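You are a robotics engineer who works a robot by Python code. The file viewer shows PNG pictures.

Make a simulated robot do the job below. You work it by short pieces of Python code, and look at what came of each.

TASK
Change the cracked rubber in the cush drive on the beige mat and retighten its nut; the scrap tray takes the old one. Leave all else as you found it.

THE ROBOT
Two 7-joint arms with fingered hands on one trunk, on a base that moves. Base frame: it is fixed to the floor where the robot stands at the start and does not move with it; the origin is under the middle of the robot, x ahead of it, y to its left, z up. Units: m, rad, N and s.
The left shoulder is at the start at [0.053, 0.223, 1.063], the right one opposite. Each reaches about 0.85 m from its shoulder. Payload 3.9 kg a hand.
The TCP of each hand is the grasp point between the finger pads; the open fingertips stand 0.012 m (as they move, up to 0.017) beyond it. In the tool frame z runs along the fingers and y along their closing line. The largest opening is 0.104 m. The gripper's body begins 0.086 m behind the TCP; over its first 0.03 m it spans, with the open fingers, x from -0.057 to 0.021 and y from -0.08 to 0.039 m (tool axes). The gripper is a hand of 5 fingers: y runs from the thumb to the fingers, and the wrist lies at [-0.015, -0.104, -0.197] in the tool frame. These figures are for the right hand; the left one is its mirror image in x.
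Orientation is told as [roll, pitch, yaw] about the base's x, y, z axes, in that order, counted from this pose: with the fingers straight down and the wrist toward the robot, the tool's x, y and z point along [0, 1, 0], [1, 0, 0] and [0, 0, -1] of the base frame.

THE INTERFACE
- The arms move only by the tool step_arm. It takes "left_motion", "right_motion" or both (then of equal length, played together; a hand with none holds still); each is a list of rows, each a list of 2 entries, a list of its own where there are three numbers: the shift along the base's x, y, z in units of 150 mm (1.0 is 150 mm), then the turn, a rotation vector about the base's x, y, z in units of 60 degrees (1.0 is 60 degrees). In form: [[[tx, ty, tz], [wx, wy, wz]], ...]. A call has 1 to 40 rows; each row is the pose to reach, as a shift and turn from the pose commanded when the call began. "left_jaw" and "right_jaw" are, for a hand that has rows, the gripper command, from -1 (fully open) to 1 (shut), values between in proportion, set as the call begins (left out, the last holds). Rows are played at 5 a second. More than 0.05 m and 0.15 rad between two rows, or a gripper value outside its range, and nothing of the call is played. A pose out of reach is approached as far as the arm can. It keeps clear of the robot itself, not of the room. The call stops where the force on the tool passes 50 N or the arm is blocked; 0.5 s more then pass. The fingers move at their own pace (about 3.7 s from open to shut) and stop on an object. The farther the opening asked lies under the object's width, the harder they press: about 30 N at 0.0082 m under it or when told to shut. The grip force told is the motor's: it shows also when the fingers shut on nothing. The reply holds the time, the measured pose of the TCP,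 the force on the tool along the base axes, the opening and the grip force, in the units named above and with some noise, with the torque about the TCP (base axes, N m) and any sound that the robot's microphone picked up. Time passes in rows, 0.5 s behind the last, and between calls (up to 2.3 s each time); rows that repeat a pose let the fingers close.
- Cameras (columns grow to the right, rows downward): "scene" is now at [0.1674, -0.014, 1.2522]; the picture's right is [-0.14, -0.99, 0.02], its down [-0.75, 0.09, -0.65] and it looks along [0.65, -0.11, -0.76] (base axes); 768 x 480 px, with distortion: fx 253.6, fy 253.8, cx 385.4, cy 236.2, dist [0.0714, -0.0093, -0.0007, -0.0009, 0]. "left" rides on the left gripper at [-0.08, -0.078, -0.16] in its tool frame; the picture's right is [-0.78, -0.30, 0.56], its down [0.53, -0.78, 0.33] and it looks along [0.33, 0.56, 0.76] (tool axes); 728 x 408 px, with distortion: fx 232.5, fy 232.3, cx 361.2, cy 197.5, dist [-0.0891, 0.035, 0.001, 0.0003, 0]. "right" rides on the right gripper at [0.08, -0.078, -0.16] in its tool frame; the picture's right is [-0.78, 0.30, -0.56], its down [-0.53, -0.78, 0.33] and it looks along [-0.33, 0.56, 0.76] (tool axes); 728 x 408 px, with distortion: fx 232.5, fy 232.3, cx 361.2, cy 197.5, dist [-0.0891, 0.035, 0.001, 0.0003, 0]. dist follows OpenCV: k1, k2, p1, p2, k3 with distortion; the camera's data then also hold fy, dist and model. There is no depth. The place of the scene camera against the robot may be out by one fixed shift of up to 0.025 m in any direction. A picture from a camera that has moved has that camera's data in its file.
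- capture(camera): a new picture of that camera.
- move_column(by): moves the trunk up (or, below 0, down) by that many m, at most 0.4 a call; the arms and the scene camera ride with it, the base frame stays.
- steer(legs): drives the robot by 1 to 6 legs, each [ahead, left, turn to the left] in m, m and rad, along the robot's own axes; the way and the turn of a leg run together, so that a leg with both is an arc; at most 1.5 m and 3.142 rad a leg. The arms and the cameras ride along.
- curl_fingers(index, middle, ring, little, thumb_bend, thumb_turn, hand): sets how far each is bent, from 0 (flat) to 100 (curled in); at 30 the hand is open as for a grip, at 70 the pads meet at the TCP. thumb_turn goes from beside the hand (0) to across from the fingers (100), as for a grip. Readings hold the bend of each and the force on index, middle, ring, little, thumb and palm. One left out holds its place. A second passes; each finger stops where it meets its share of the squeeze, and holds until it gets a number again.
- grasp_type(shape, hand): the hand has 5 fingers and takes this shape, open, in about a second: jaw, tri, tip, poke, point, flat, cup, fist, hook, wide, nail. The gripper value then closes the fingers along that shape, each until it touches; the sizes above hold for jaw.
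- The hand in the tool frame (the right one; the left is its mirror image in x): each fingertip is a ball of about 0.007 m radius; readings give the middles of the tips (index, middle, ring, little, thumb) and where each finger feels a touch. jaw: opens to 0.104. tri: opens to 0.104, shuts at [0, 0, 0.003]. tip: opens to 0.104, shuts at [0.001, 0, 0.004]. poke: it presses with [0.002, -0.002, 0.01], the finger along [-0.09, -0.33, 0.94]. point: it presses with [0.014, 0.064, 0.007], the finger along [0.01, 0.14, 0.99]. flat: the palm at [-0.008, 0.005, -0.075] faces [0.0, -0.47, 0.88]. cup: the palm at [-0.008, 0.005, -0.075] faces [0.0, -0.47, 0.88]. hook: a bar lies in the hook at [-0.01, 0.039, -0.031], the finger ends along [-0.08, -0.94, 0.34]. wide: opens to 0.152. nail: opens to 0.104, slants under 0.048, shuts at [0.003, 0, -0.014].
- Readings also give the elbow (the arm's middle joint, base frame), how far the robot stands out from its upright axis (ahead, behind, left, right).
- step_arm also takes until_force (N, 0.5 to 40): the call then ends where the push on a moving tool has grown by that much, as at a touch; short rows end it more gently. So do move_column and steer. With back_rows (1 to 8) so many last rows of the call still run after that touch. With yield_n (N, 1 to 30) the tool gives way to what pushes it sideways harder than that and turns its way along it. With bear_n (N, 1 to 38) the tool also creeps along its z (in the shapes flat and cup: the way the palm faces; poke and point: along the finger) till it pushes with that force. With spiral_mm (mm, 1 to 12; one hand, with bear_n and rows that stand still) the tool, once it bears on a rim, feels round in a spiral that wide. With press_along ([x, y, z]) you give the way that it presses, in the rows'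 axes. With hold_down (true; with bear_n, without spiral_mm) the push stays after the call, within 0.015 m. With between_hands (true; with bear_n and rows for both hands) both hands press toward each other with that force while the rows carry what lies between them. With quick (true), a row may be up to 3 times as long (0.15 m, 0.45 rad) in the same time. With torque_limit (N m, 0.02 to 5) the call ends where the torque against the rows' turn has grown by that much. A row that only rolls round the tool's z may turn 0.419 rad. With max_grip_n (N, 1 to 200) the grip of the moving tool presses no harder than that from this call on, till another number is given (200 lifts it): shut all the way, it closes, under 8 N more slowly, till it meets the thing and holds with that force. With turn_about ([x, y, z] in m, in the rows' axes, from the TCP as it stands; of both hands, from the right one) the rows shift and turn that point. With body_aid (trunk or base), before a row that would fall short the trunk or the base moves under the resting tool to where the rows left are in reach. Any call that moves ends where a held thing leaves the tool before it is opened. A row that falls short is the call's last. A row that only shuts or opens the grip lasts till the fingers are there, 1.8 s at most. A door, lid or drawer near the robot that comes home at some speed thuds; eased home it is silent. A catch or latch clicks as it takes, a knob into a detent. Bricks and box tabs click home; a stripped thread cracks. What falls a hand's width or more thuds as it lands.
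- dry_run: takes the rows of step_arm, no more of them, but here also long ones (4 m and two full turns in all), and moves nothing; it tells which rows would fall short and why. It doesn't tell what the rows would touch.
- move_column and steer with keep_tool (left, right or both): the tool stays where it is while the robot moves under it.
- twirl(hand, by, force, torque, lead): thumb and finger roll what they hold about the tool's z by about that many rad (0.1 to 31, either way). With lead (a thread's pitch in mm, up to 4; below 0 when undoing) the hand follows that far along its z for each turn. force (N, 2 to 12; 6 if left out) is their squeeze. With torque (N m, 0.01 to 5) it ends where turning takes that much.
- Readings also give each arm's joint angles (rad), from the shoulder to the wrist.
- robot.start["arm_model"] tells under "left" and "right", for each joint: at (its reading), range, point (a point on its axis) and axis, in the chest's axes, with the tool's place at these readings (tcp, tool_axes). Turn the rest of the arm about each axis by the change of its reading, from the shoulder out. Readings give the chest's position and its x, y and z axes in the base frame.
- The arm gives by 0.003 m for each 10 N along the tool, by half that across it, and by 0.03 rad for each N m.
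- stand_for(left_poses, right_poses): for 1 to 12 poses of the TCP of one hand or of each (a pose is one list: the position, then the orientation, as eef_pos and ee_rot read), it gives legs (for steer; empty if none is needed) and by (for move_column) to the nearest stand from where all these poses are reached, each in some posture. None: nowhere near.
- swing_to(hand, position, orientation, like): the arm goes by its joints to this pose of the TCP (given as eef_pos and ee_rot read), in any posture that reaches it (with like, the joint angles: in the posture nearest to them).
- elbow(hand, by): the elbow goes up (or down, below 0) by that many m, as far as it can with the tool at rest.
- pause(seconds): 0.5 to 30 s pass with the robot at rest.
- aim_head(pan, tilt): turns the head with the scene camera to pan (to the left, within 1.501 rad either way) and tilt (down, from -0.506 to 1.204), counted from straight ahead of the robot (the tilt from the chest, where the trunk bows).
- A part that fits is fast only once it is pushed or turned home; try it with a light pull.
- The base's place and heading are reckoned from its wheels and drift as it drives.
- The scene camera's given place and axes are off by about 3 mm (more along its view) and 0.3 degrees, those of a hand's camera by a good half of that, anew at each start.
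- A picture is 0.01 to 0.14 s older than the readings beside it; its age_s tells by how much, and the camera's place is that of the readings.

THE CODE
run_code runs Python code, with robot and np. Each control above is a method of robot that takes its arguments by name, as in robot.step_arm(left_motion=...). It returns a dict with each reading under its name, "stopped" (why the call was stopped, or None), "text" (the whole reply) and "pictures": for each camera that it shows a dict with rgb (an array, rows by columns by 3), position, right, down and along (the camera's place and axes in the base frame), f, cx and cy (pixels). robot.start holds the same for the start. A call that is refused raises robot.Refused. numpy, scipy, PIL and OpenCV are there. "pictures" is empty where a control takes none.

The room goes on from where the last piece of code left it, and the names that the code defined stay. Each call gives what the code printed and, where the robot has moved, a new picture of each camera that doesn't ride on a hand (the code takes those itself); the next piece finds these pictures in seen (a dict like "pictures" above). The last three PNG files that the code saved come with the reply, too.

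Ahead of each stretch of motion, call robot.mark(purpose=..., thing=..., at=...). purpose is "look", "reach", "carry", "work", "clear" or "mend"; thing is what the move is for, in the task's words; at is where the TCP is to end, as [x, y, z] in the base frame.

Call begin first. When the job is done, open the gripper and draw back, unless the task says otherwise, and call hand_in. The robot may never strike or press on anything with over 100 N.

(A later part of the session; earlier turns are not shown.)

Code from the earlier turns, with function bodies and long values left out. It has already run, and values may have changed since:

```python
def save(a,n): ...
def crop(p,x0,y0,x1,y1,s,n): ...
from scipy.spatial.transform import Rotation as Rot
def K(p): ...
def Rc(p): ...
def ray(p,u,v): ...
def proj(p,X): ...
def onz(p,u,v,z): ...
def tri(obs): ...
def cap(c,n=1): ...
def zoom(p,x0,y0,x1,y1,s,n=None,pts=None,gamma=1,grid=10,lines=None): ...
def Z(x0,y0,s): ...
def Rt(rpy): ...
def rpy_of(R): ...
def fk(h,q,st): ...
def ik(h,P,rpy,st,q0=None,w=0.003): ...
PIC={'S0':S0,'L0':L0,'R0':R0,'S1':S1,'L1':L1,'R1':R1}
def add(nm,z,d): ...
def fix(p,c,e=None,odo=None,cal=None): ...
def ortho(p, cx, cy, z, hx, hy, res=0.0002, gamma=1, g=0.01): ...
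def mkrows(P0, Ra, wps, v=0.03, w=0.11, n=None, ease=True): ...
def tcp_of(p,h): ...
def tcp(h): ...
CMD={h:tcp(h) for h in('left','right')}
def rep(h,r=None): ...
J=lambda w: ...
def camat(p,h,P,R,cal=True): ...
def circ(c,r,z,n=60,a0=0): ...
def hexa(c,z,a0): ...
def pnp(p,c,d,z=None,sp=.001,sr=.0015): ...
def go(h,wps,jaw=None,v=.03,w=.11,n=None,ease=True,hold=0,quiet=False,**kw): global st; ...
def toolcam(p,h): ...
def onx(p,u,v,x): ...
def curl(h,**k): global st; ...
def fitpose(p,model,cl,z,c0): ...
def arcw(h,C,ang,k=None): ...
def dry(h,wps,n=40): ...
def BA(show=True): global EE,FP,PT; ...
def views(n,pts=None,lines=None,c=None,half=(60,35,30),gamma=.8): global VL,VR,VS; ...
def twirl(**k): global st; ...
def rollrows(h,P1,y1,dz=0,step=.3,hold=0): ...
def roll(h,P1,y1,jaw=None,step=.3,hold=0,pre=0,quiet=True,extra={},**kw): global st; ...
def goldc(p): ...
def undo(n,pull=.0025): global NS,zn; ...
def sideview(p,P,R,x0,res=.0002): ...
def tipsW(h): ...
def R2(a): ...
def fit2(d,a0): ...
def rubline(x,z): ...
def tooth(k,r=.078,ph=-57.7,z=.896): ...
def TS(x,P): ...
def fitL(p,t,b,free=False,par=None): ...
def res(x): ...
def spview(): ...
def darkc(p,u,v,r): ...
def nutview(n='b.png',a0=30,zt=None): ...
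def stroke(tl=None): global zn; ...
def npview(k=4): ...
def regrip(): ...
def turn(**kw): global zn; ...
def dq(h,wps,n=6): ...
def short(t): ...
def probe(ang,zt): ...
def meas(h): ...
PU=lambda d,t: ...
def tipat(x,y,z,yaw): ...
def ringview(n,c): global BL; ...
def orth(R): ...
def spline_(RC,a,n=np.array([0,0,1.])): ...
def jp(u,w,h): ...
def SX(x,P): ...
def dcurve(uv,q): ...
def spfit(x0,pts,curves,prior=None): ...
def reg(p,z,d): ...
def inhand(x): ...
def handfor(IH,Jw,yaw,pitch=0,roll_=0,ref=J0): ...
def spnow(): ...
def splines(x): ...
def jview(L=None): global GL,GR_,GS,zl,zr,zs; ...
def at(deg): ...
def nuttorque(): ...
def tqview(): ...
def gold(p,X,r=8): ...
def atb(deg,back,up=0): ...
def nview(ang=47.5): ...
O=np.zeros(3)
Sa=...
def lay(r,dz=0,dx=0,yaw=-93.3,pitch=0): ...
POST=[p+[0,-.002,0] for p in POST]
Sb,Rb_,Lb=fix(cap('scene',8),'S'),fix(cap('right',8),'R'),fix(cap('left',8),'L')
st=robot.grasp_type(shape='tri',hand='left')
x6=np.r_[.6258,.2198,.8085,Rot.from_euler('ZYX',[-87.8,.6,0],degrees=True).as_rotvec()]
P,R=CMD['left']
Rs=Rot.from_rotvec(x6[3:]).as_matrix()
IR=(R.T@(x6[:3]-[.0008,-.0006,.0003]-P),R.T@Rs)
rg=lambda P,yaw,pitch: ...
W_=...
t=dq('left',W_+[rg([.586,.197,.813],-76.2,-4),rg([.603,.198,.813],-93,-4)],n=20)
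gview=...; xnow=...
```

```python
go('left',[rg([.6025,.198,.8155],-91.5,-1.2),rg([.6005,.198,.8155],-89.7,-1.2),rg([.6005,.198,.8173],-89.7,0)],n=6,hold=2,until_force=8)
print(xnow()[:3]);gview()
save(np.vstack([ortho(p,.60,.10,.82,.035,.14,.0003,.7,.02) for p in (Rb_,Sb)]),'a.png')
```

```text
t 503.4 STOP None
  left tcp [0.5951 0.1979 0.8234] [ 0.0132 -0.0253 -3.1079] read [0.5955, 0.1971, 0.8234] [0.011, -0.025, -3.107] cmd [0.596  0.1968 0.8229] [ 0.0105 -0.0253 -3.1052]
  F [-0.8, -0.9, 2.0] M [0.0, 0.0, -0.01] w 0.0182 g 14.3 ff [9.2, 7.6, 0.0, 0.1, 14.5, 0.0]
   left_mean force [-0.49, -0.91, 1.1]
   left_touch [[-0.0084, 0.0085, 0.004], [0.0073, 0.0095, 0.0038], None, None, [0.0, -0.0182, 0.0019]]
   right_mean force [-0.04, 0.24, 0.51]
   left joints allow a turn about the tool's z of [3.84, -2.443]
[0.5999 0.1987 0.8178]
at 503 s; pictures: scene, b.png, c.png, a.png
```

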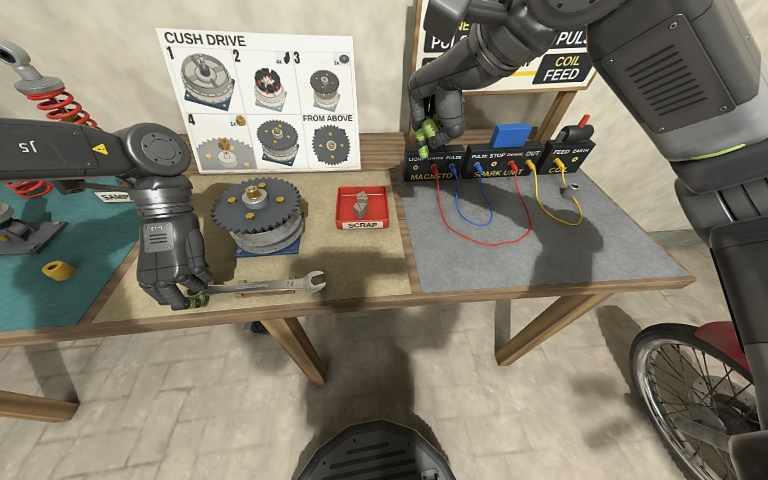

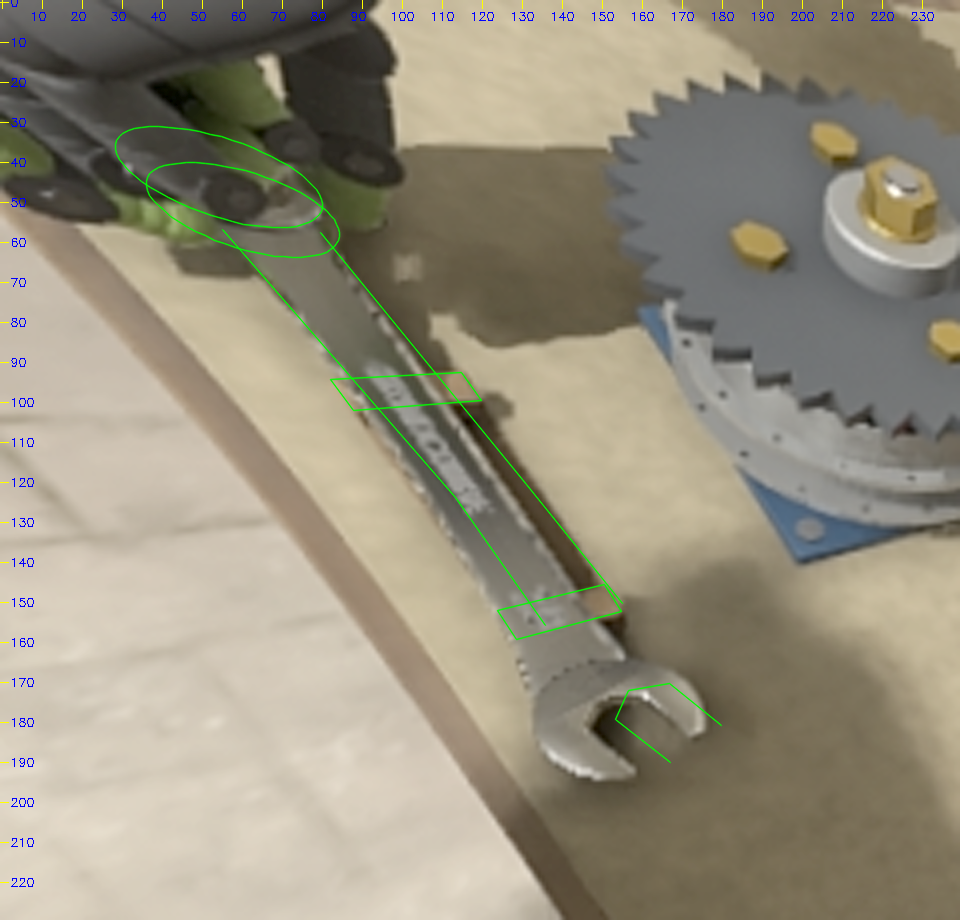

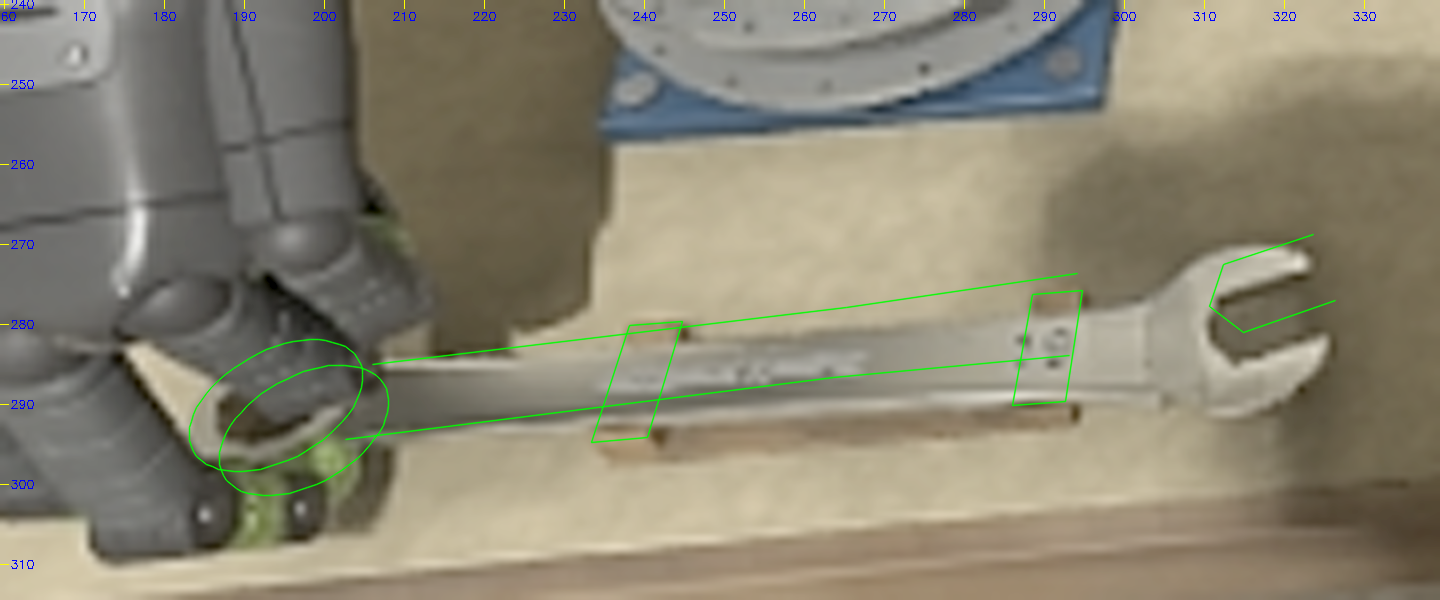

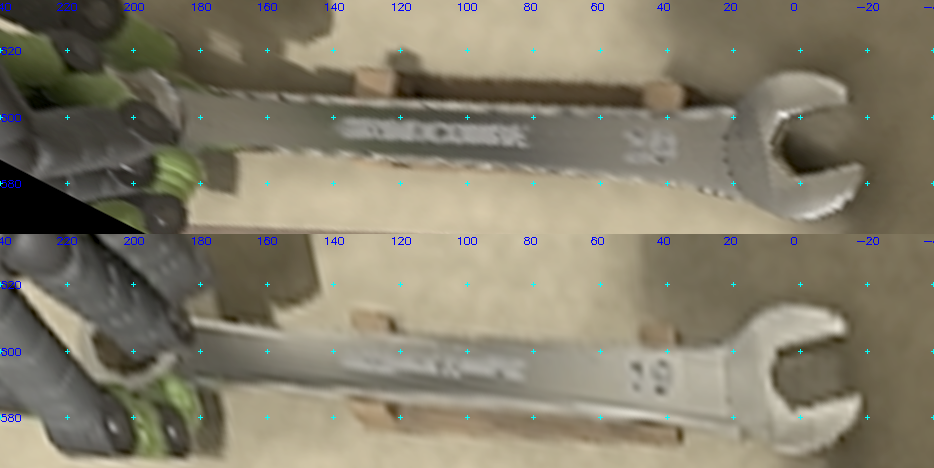

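```python
P0,R0=CMD['left'];r0=rpy_of(R0)
Wf=[(P0+[0,0,.035],r0),([.55,.27,.99],[0,.25,np.radians(182)])]
t=dq('left',Wf,n=10);print(t)
robot.mark(purpose='clear',thing='spanner on its rest',at=[.55,.27,.99])
go('left',[(P0+[.002,0,0],r0)],jaw=J(.046),n=6,ease=False)
if max(st['left_finger forces'])<1 and t.startswith('every'):
    go('left',Wf,jaw=-1,v=.022)
Sb,Rb_,Lb=fix(cap('scene',8),'S'),fix(cap('right',8),'R'),fix(cap('left',8),'L')
save(zoom(Rb_,0,0,400,260,4,gamma=.7),'a.png')
save(zoom(Lb,150,130,560,408,4,gamma=.8),'b.png')
```

```text
every row is in reach
left fingertips at the last pose, as now bent (base frame): [[0.538, 0.277, 0.982], [0.539, 0.26, 0.982], [0.539, 0.243, 1.054], [0.54, 0.232, 1.06], [0.573, 0.27, 0.992]]
t 505.8 STOP None
  left tcp [0.5968 0.197  0.8241] [ 0.0141 -0.024  -3.1079] read [0.5975, 0.197, 0.8228] [0.014, -0.025, -3.106] cmd [0.598  0.1968 0.8229] [ 0.0105 -0.0253 -3.1052]
  F [-0.3, -0.5, -0.4] M [0.0, -0.02, 0.01] w 0.045 g 0.1 ff [0.1, 0.0, 0.0, 0.0, 0.0, 0.0]
   left joints allow a turn about the tool's z of [3.84, -2.443]
t 508.5 STOP None
  left tcp [0.5492 0.2719 0.9894] [ 0.0041  0.2518 -3.1081] read [0.5502, 0.2694, 0.9881] [0.005, 0.253, -3.108] cmd [0.55 0.27 0.99] [ 0.      0.25   -3.1067]
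  F [1.3, 0.4, 0.4] M [-0.01, -0.01, 0.0] w 0.1015 g 0.0 ff [0.0, 0.0, 0.1, 0.1, 0.1, 0.1]
   left joints allow a turn about the tool's z of [2.094, -2.269]
at 509 s; pictures: scene, a.png, b.png
```

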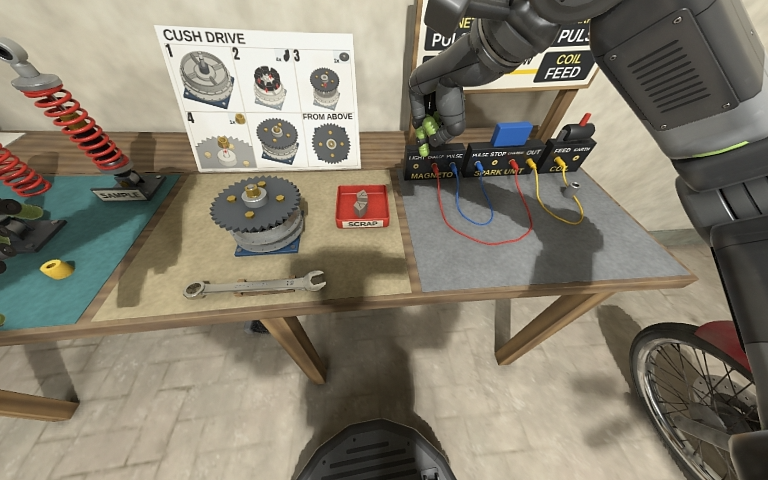

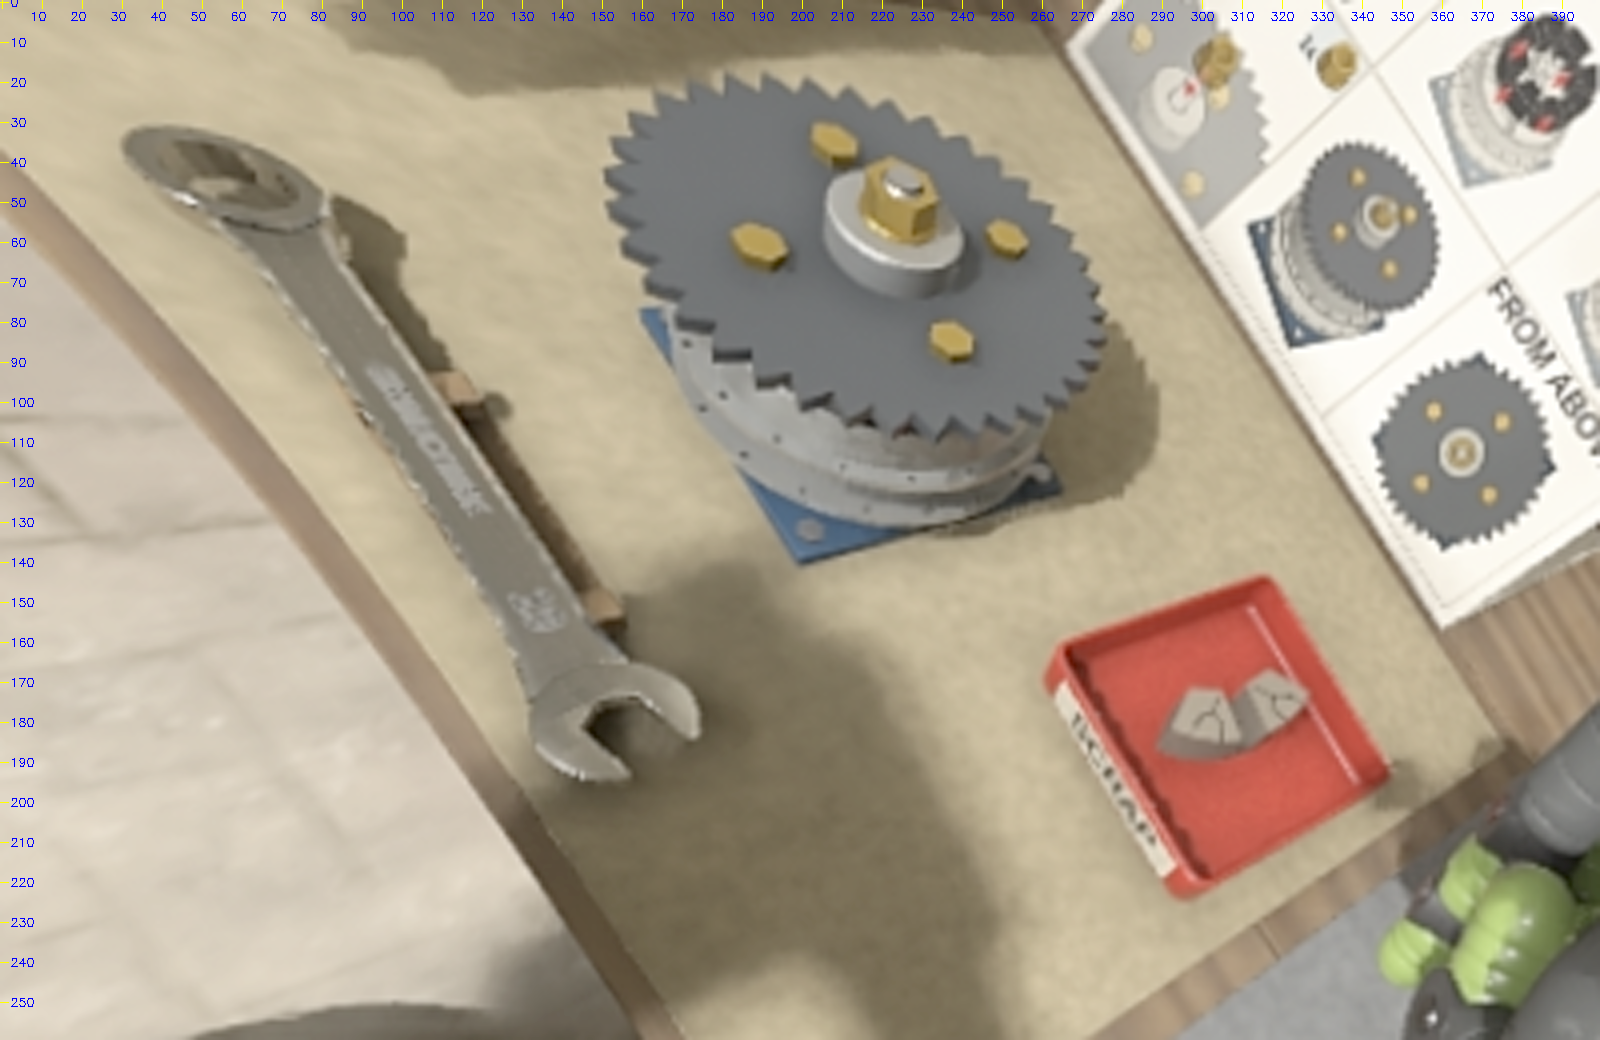

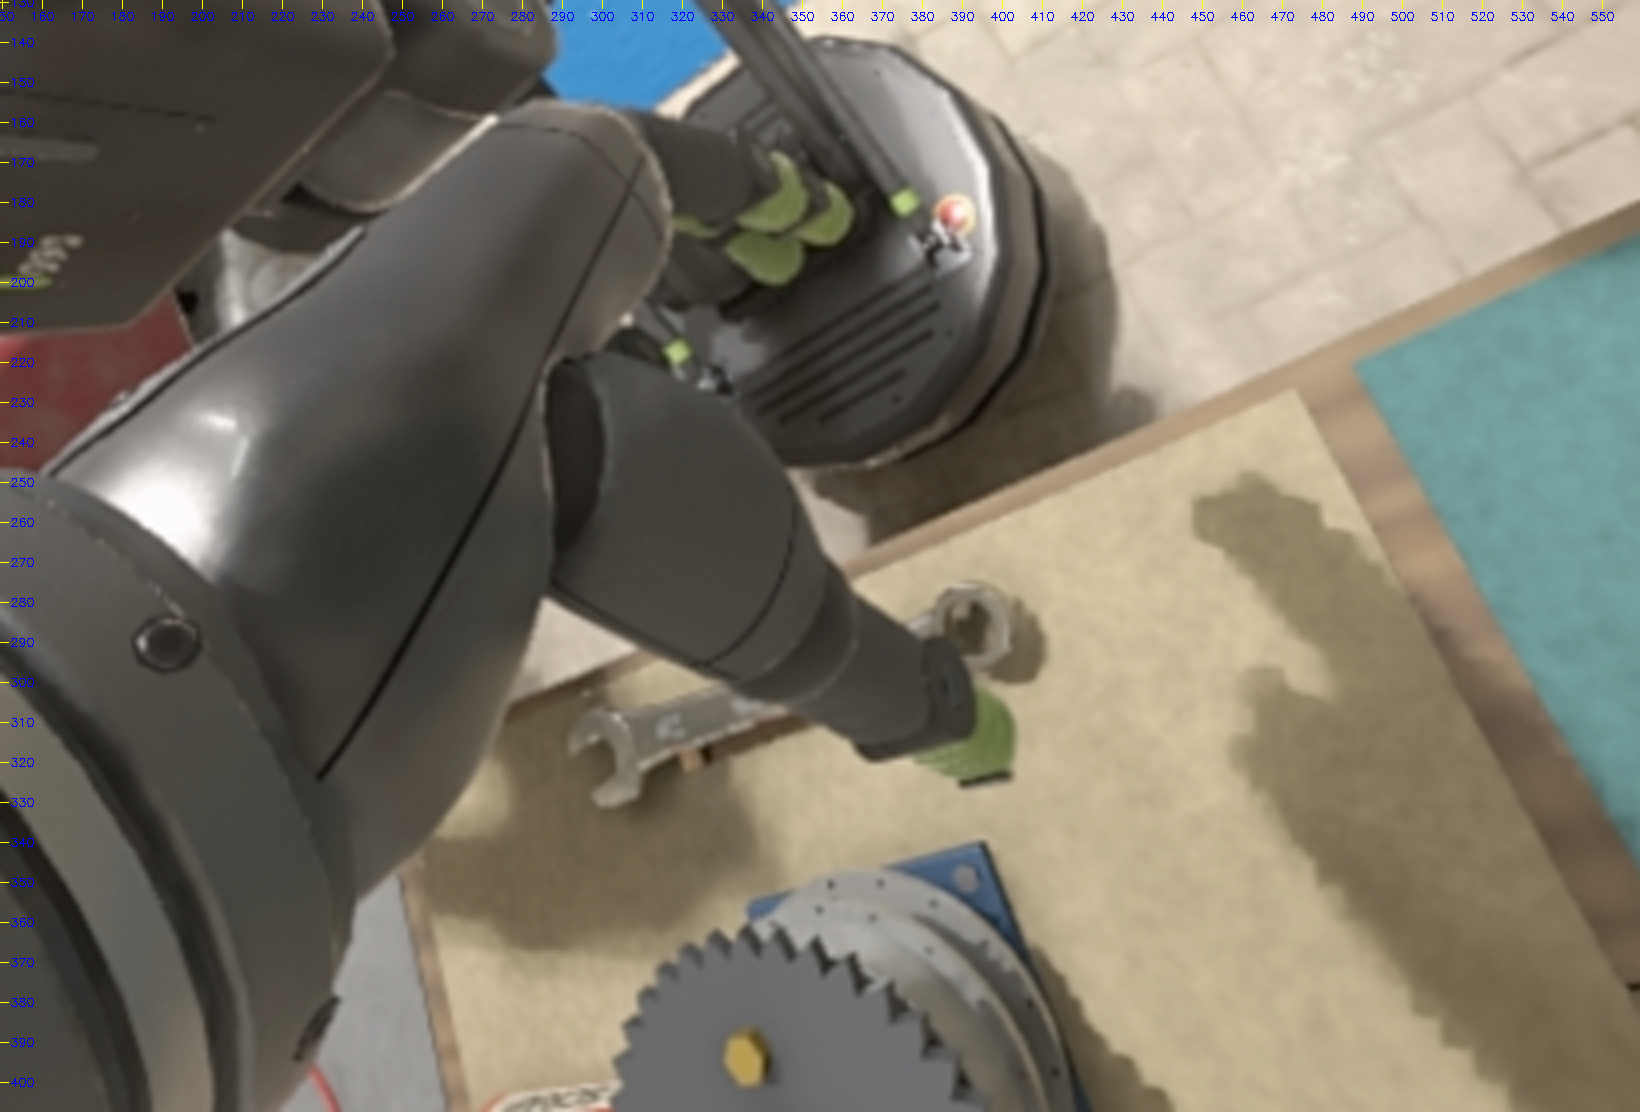

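```python
robot.mark(purpose='clear',thing='open the right hand at the end',at=[float(v) for v in CMD['right'][0]])
st=robot.grasp_type(shape='jaw',hand='right');rep('right')
S0_=fix(robot.start['pictures']['scene'],'S');Sb=fix(cap('scene',8),'S')
print([k for k in PIC if k[0]=='S'])
save(np.vstack([ortho(p,.8,.1,.803,.28,.85,.0011,.8,.1) for p in (S0_,Sa,Sb)]),'a.png')
save(zoom(S0_,0,0,768,480,2,grid=50,gamma=.8),'b.png')
k1=[k for k in PIC if k[0]=='S'][1]
save(np.hstack([zoom(p,240,290,370,390,5,gamma=.6) for p in (PIC[k1],Sa)]),'c.png')
```

```text
t 509.4 STOP None
  right tcp [ 0.6587 -0.1951  1.0314] [-0.0029 -0.0007  0.4453] read [0.6574, -0.1952, 1.0301] [-0.004, 0.002, 0.445] cmd [ 0.6572 -0.1952  1.0316] [-0.0027 -0.0012  0.4449]
  F [0.1, -0.3, 0.3] M [-0.03, -0.01, 0.0] w 0.0962 g 0.1 ff [0.1, 0.0, 0.0, 0.0, 0.0, 0.1]
['S0', 'S1', 'S16', 'S30']
at 511 s; pictures: scene, a.png, b.png, c.png
```

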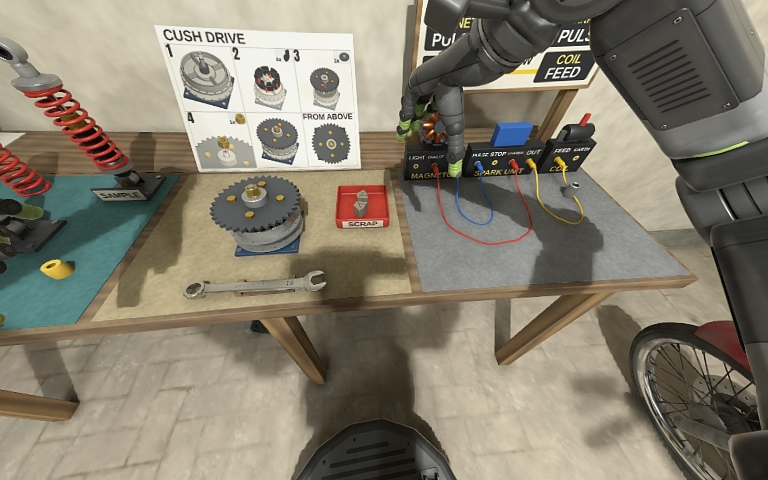

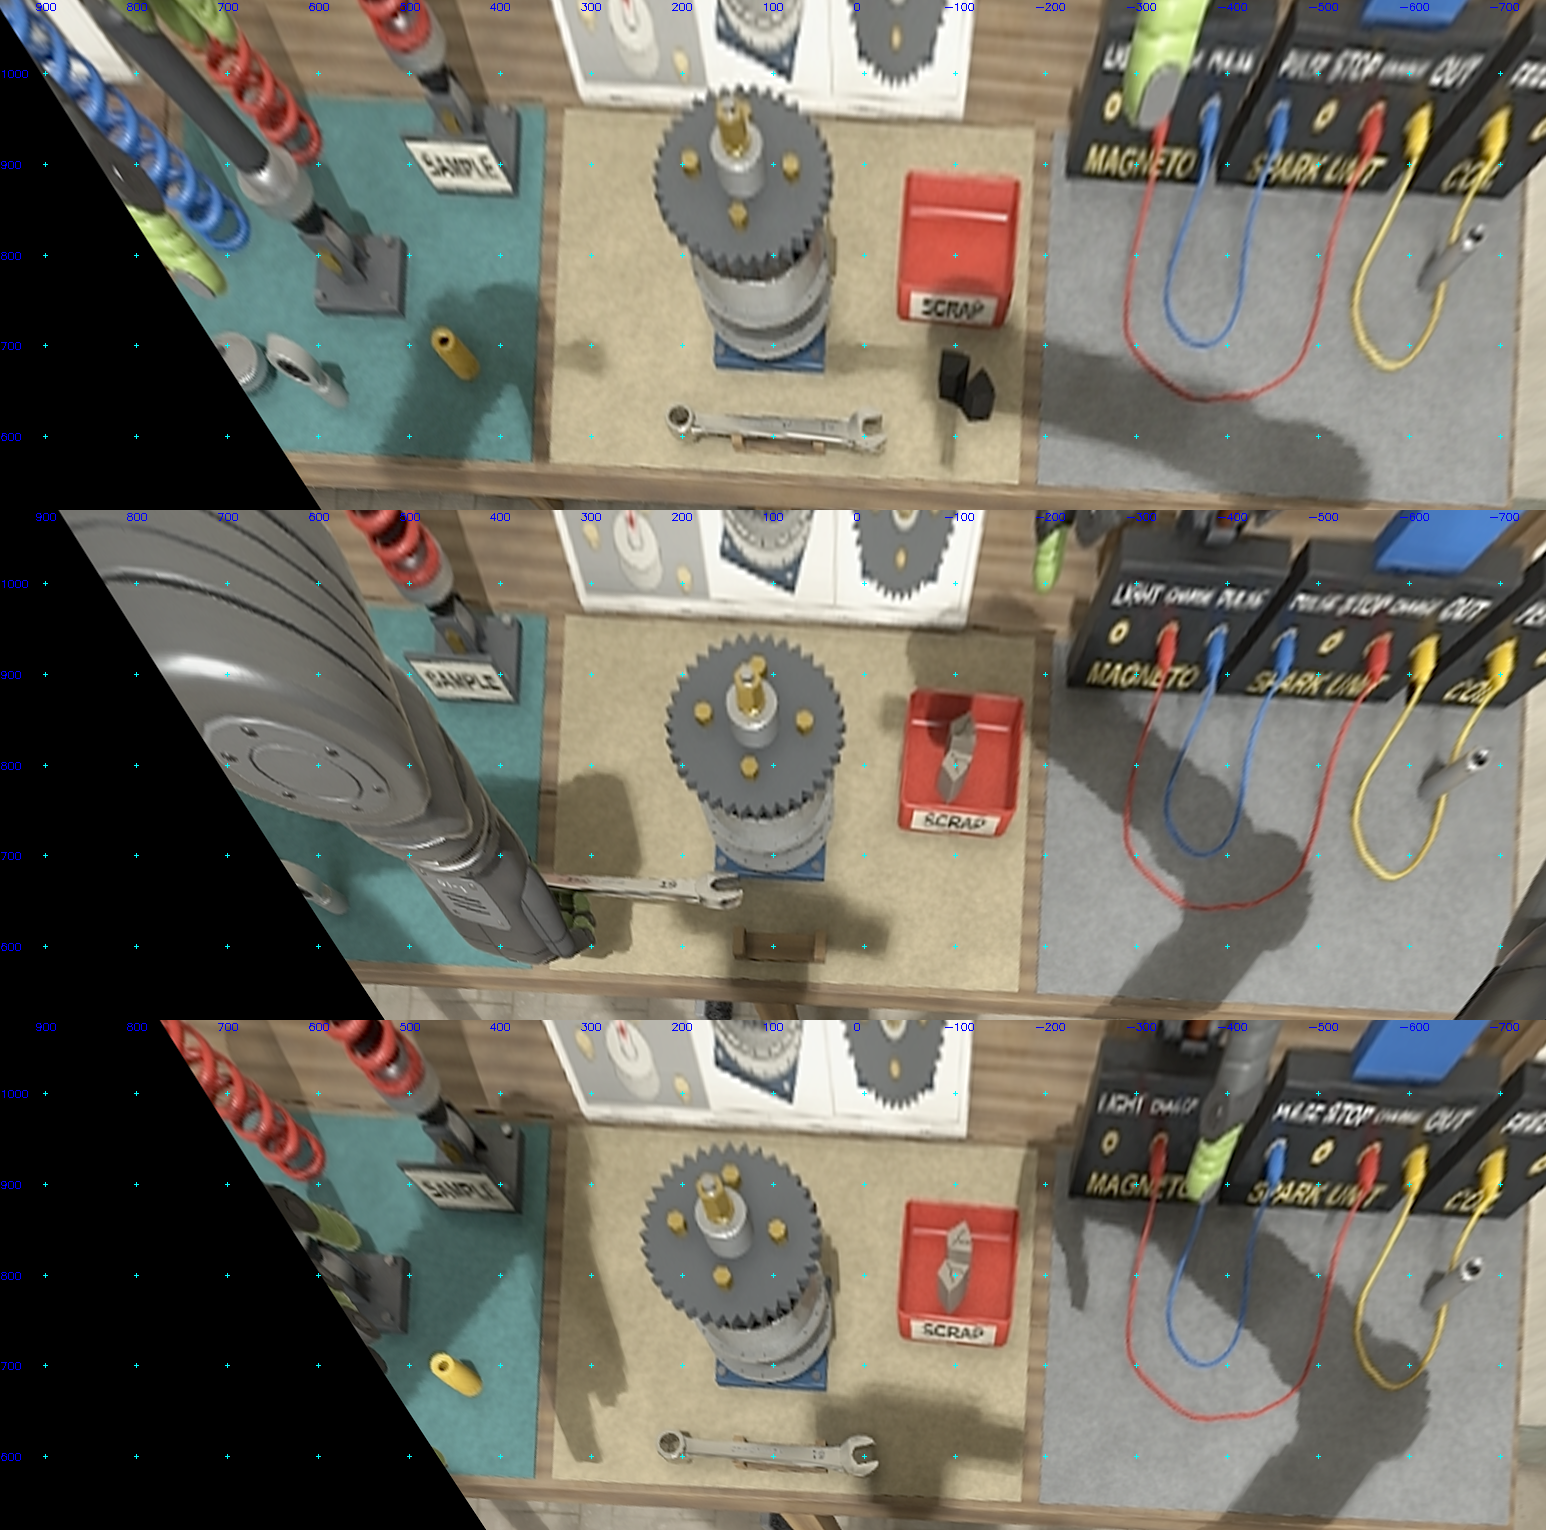

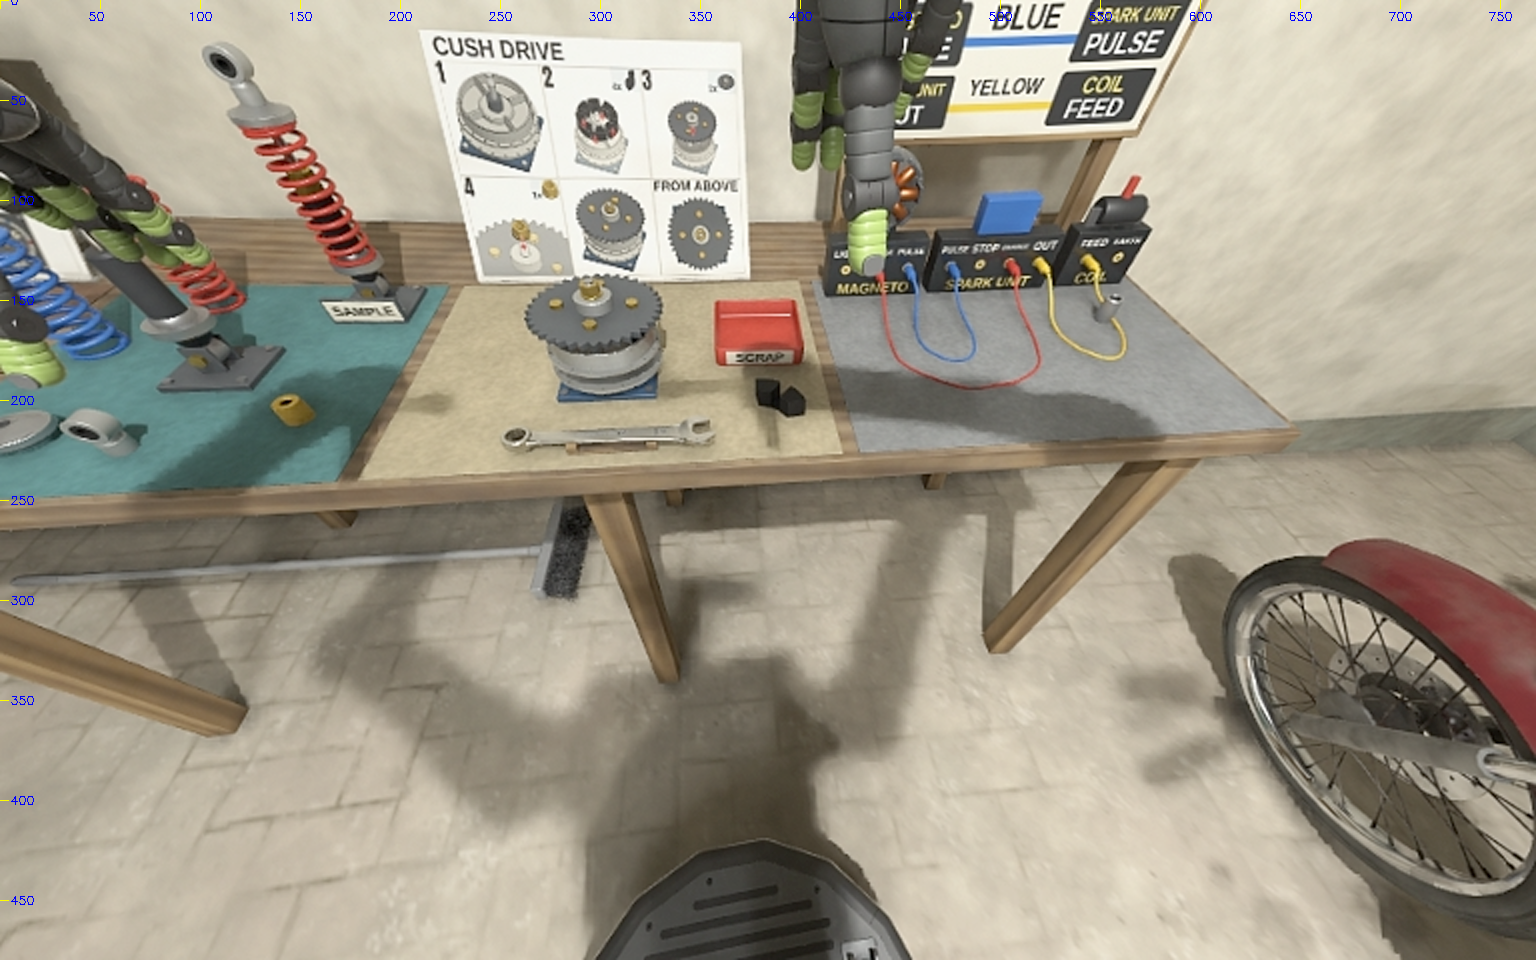

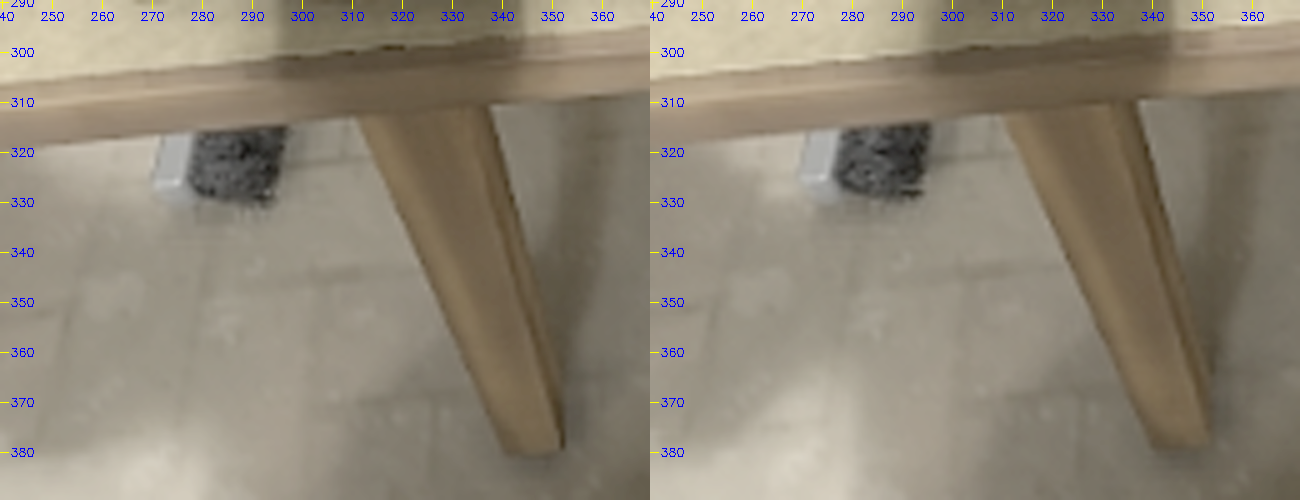

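Request:
hand_in()

```text
Handed in.
```

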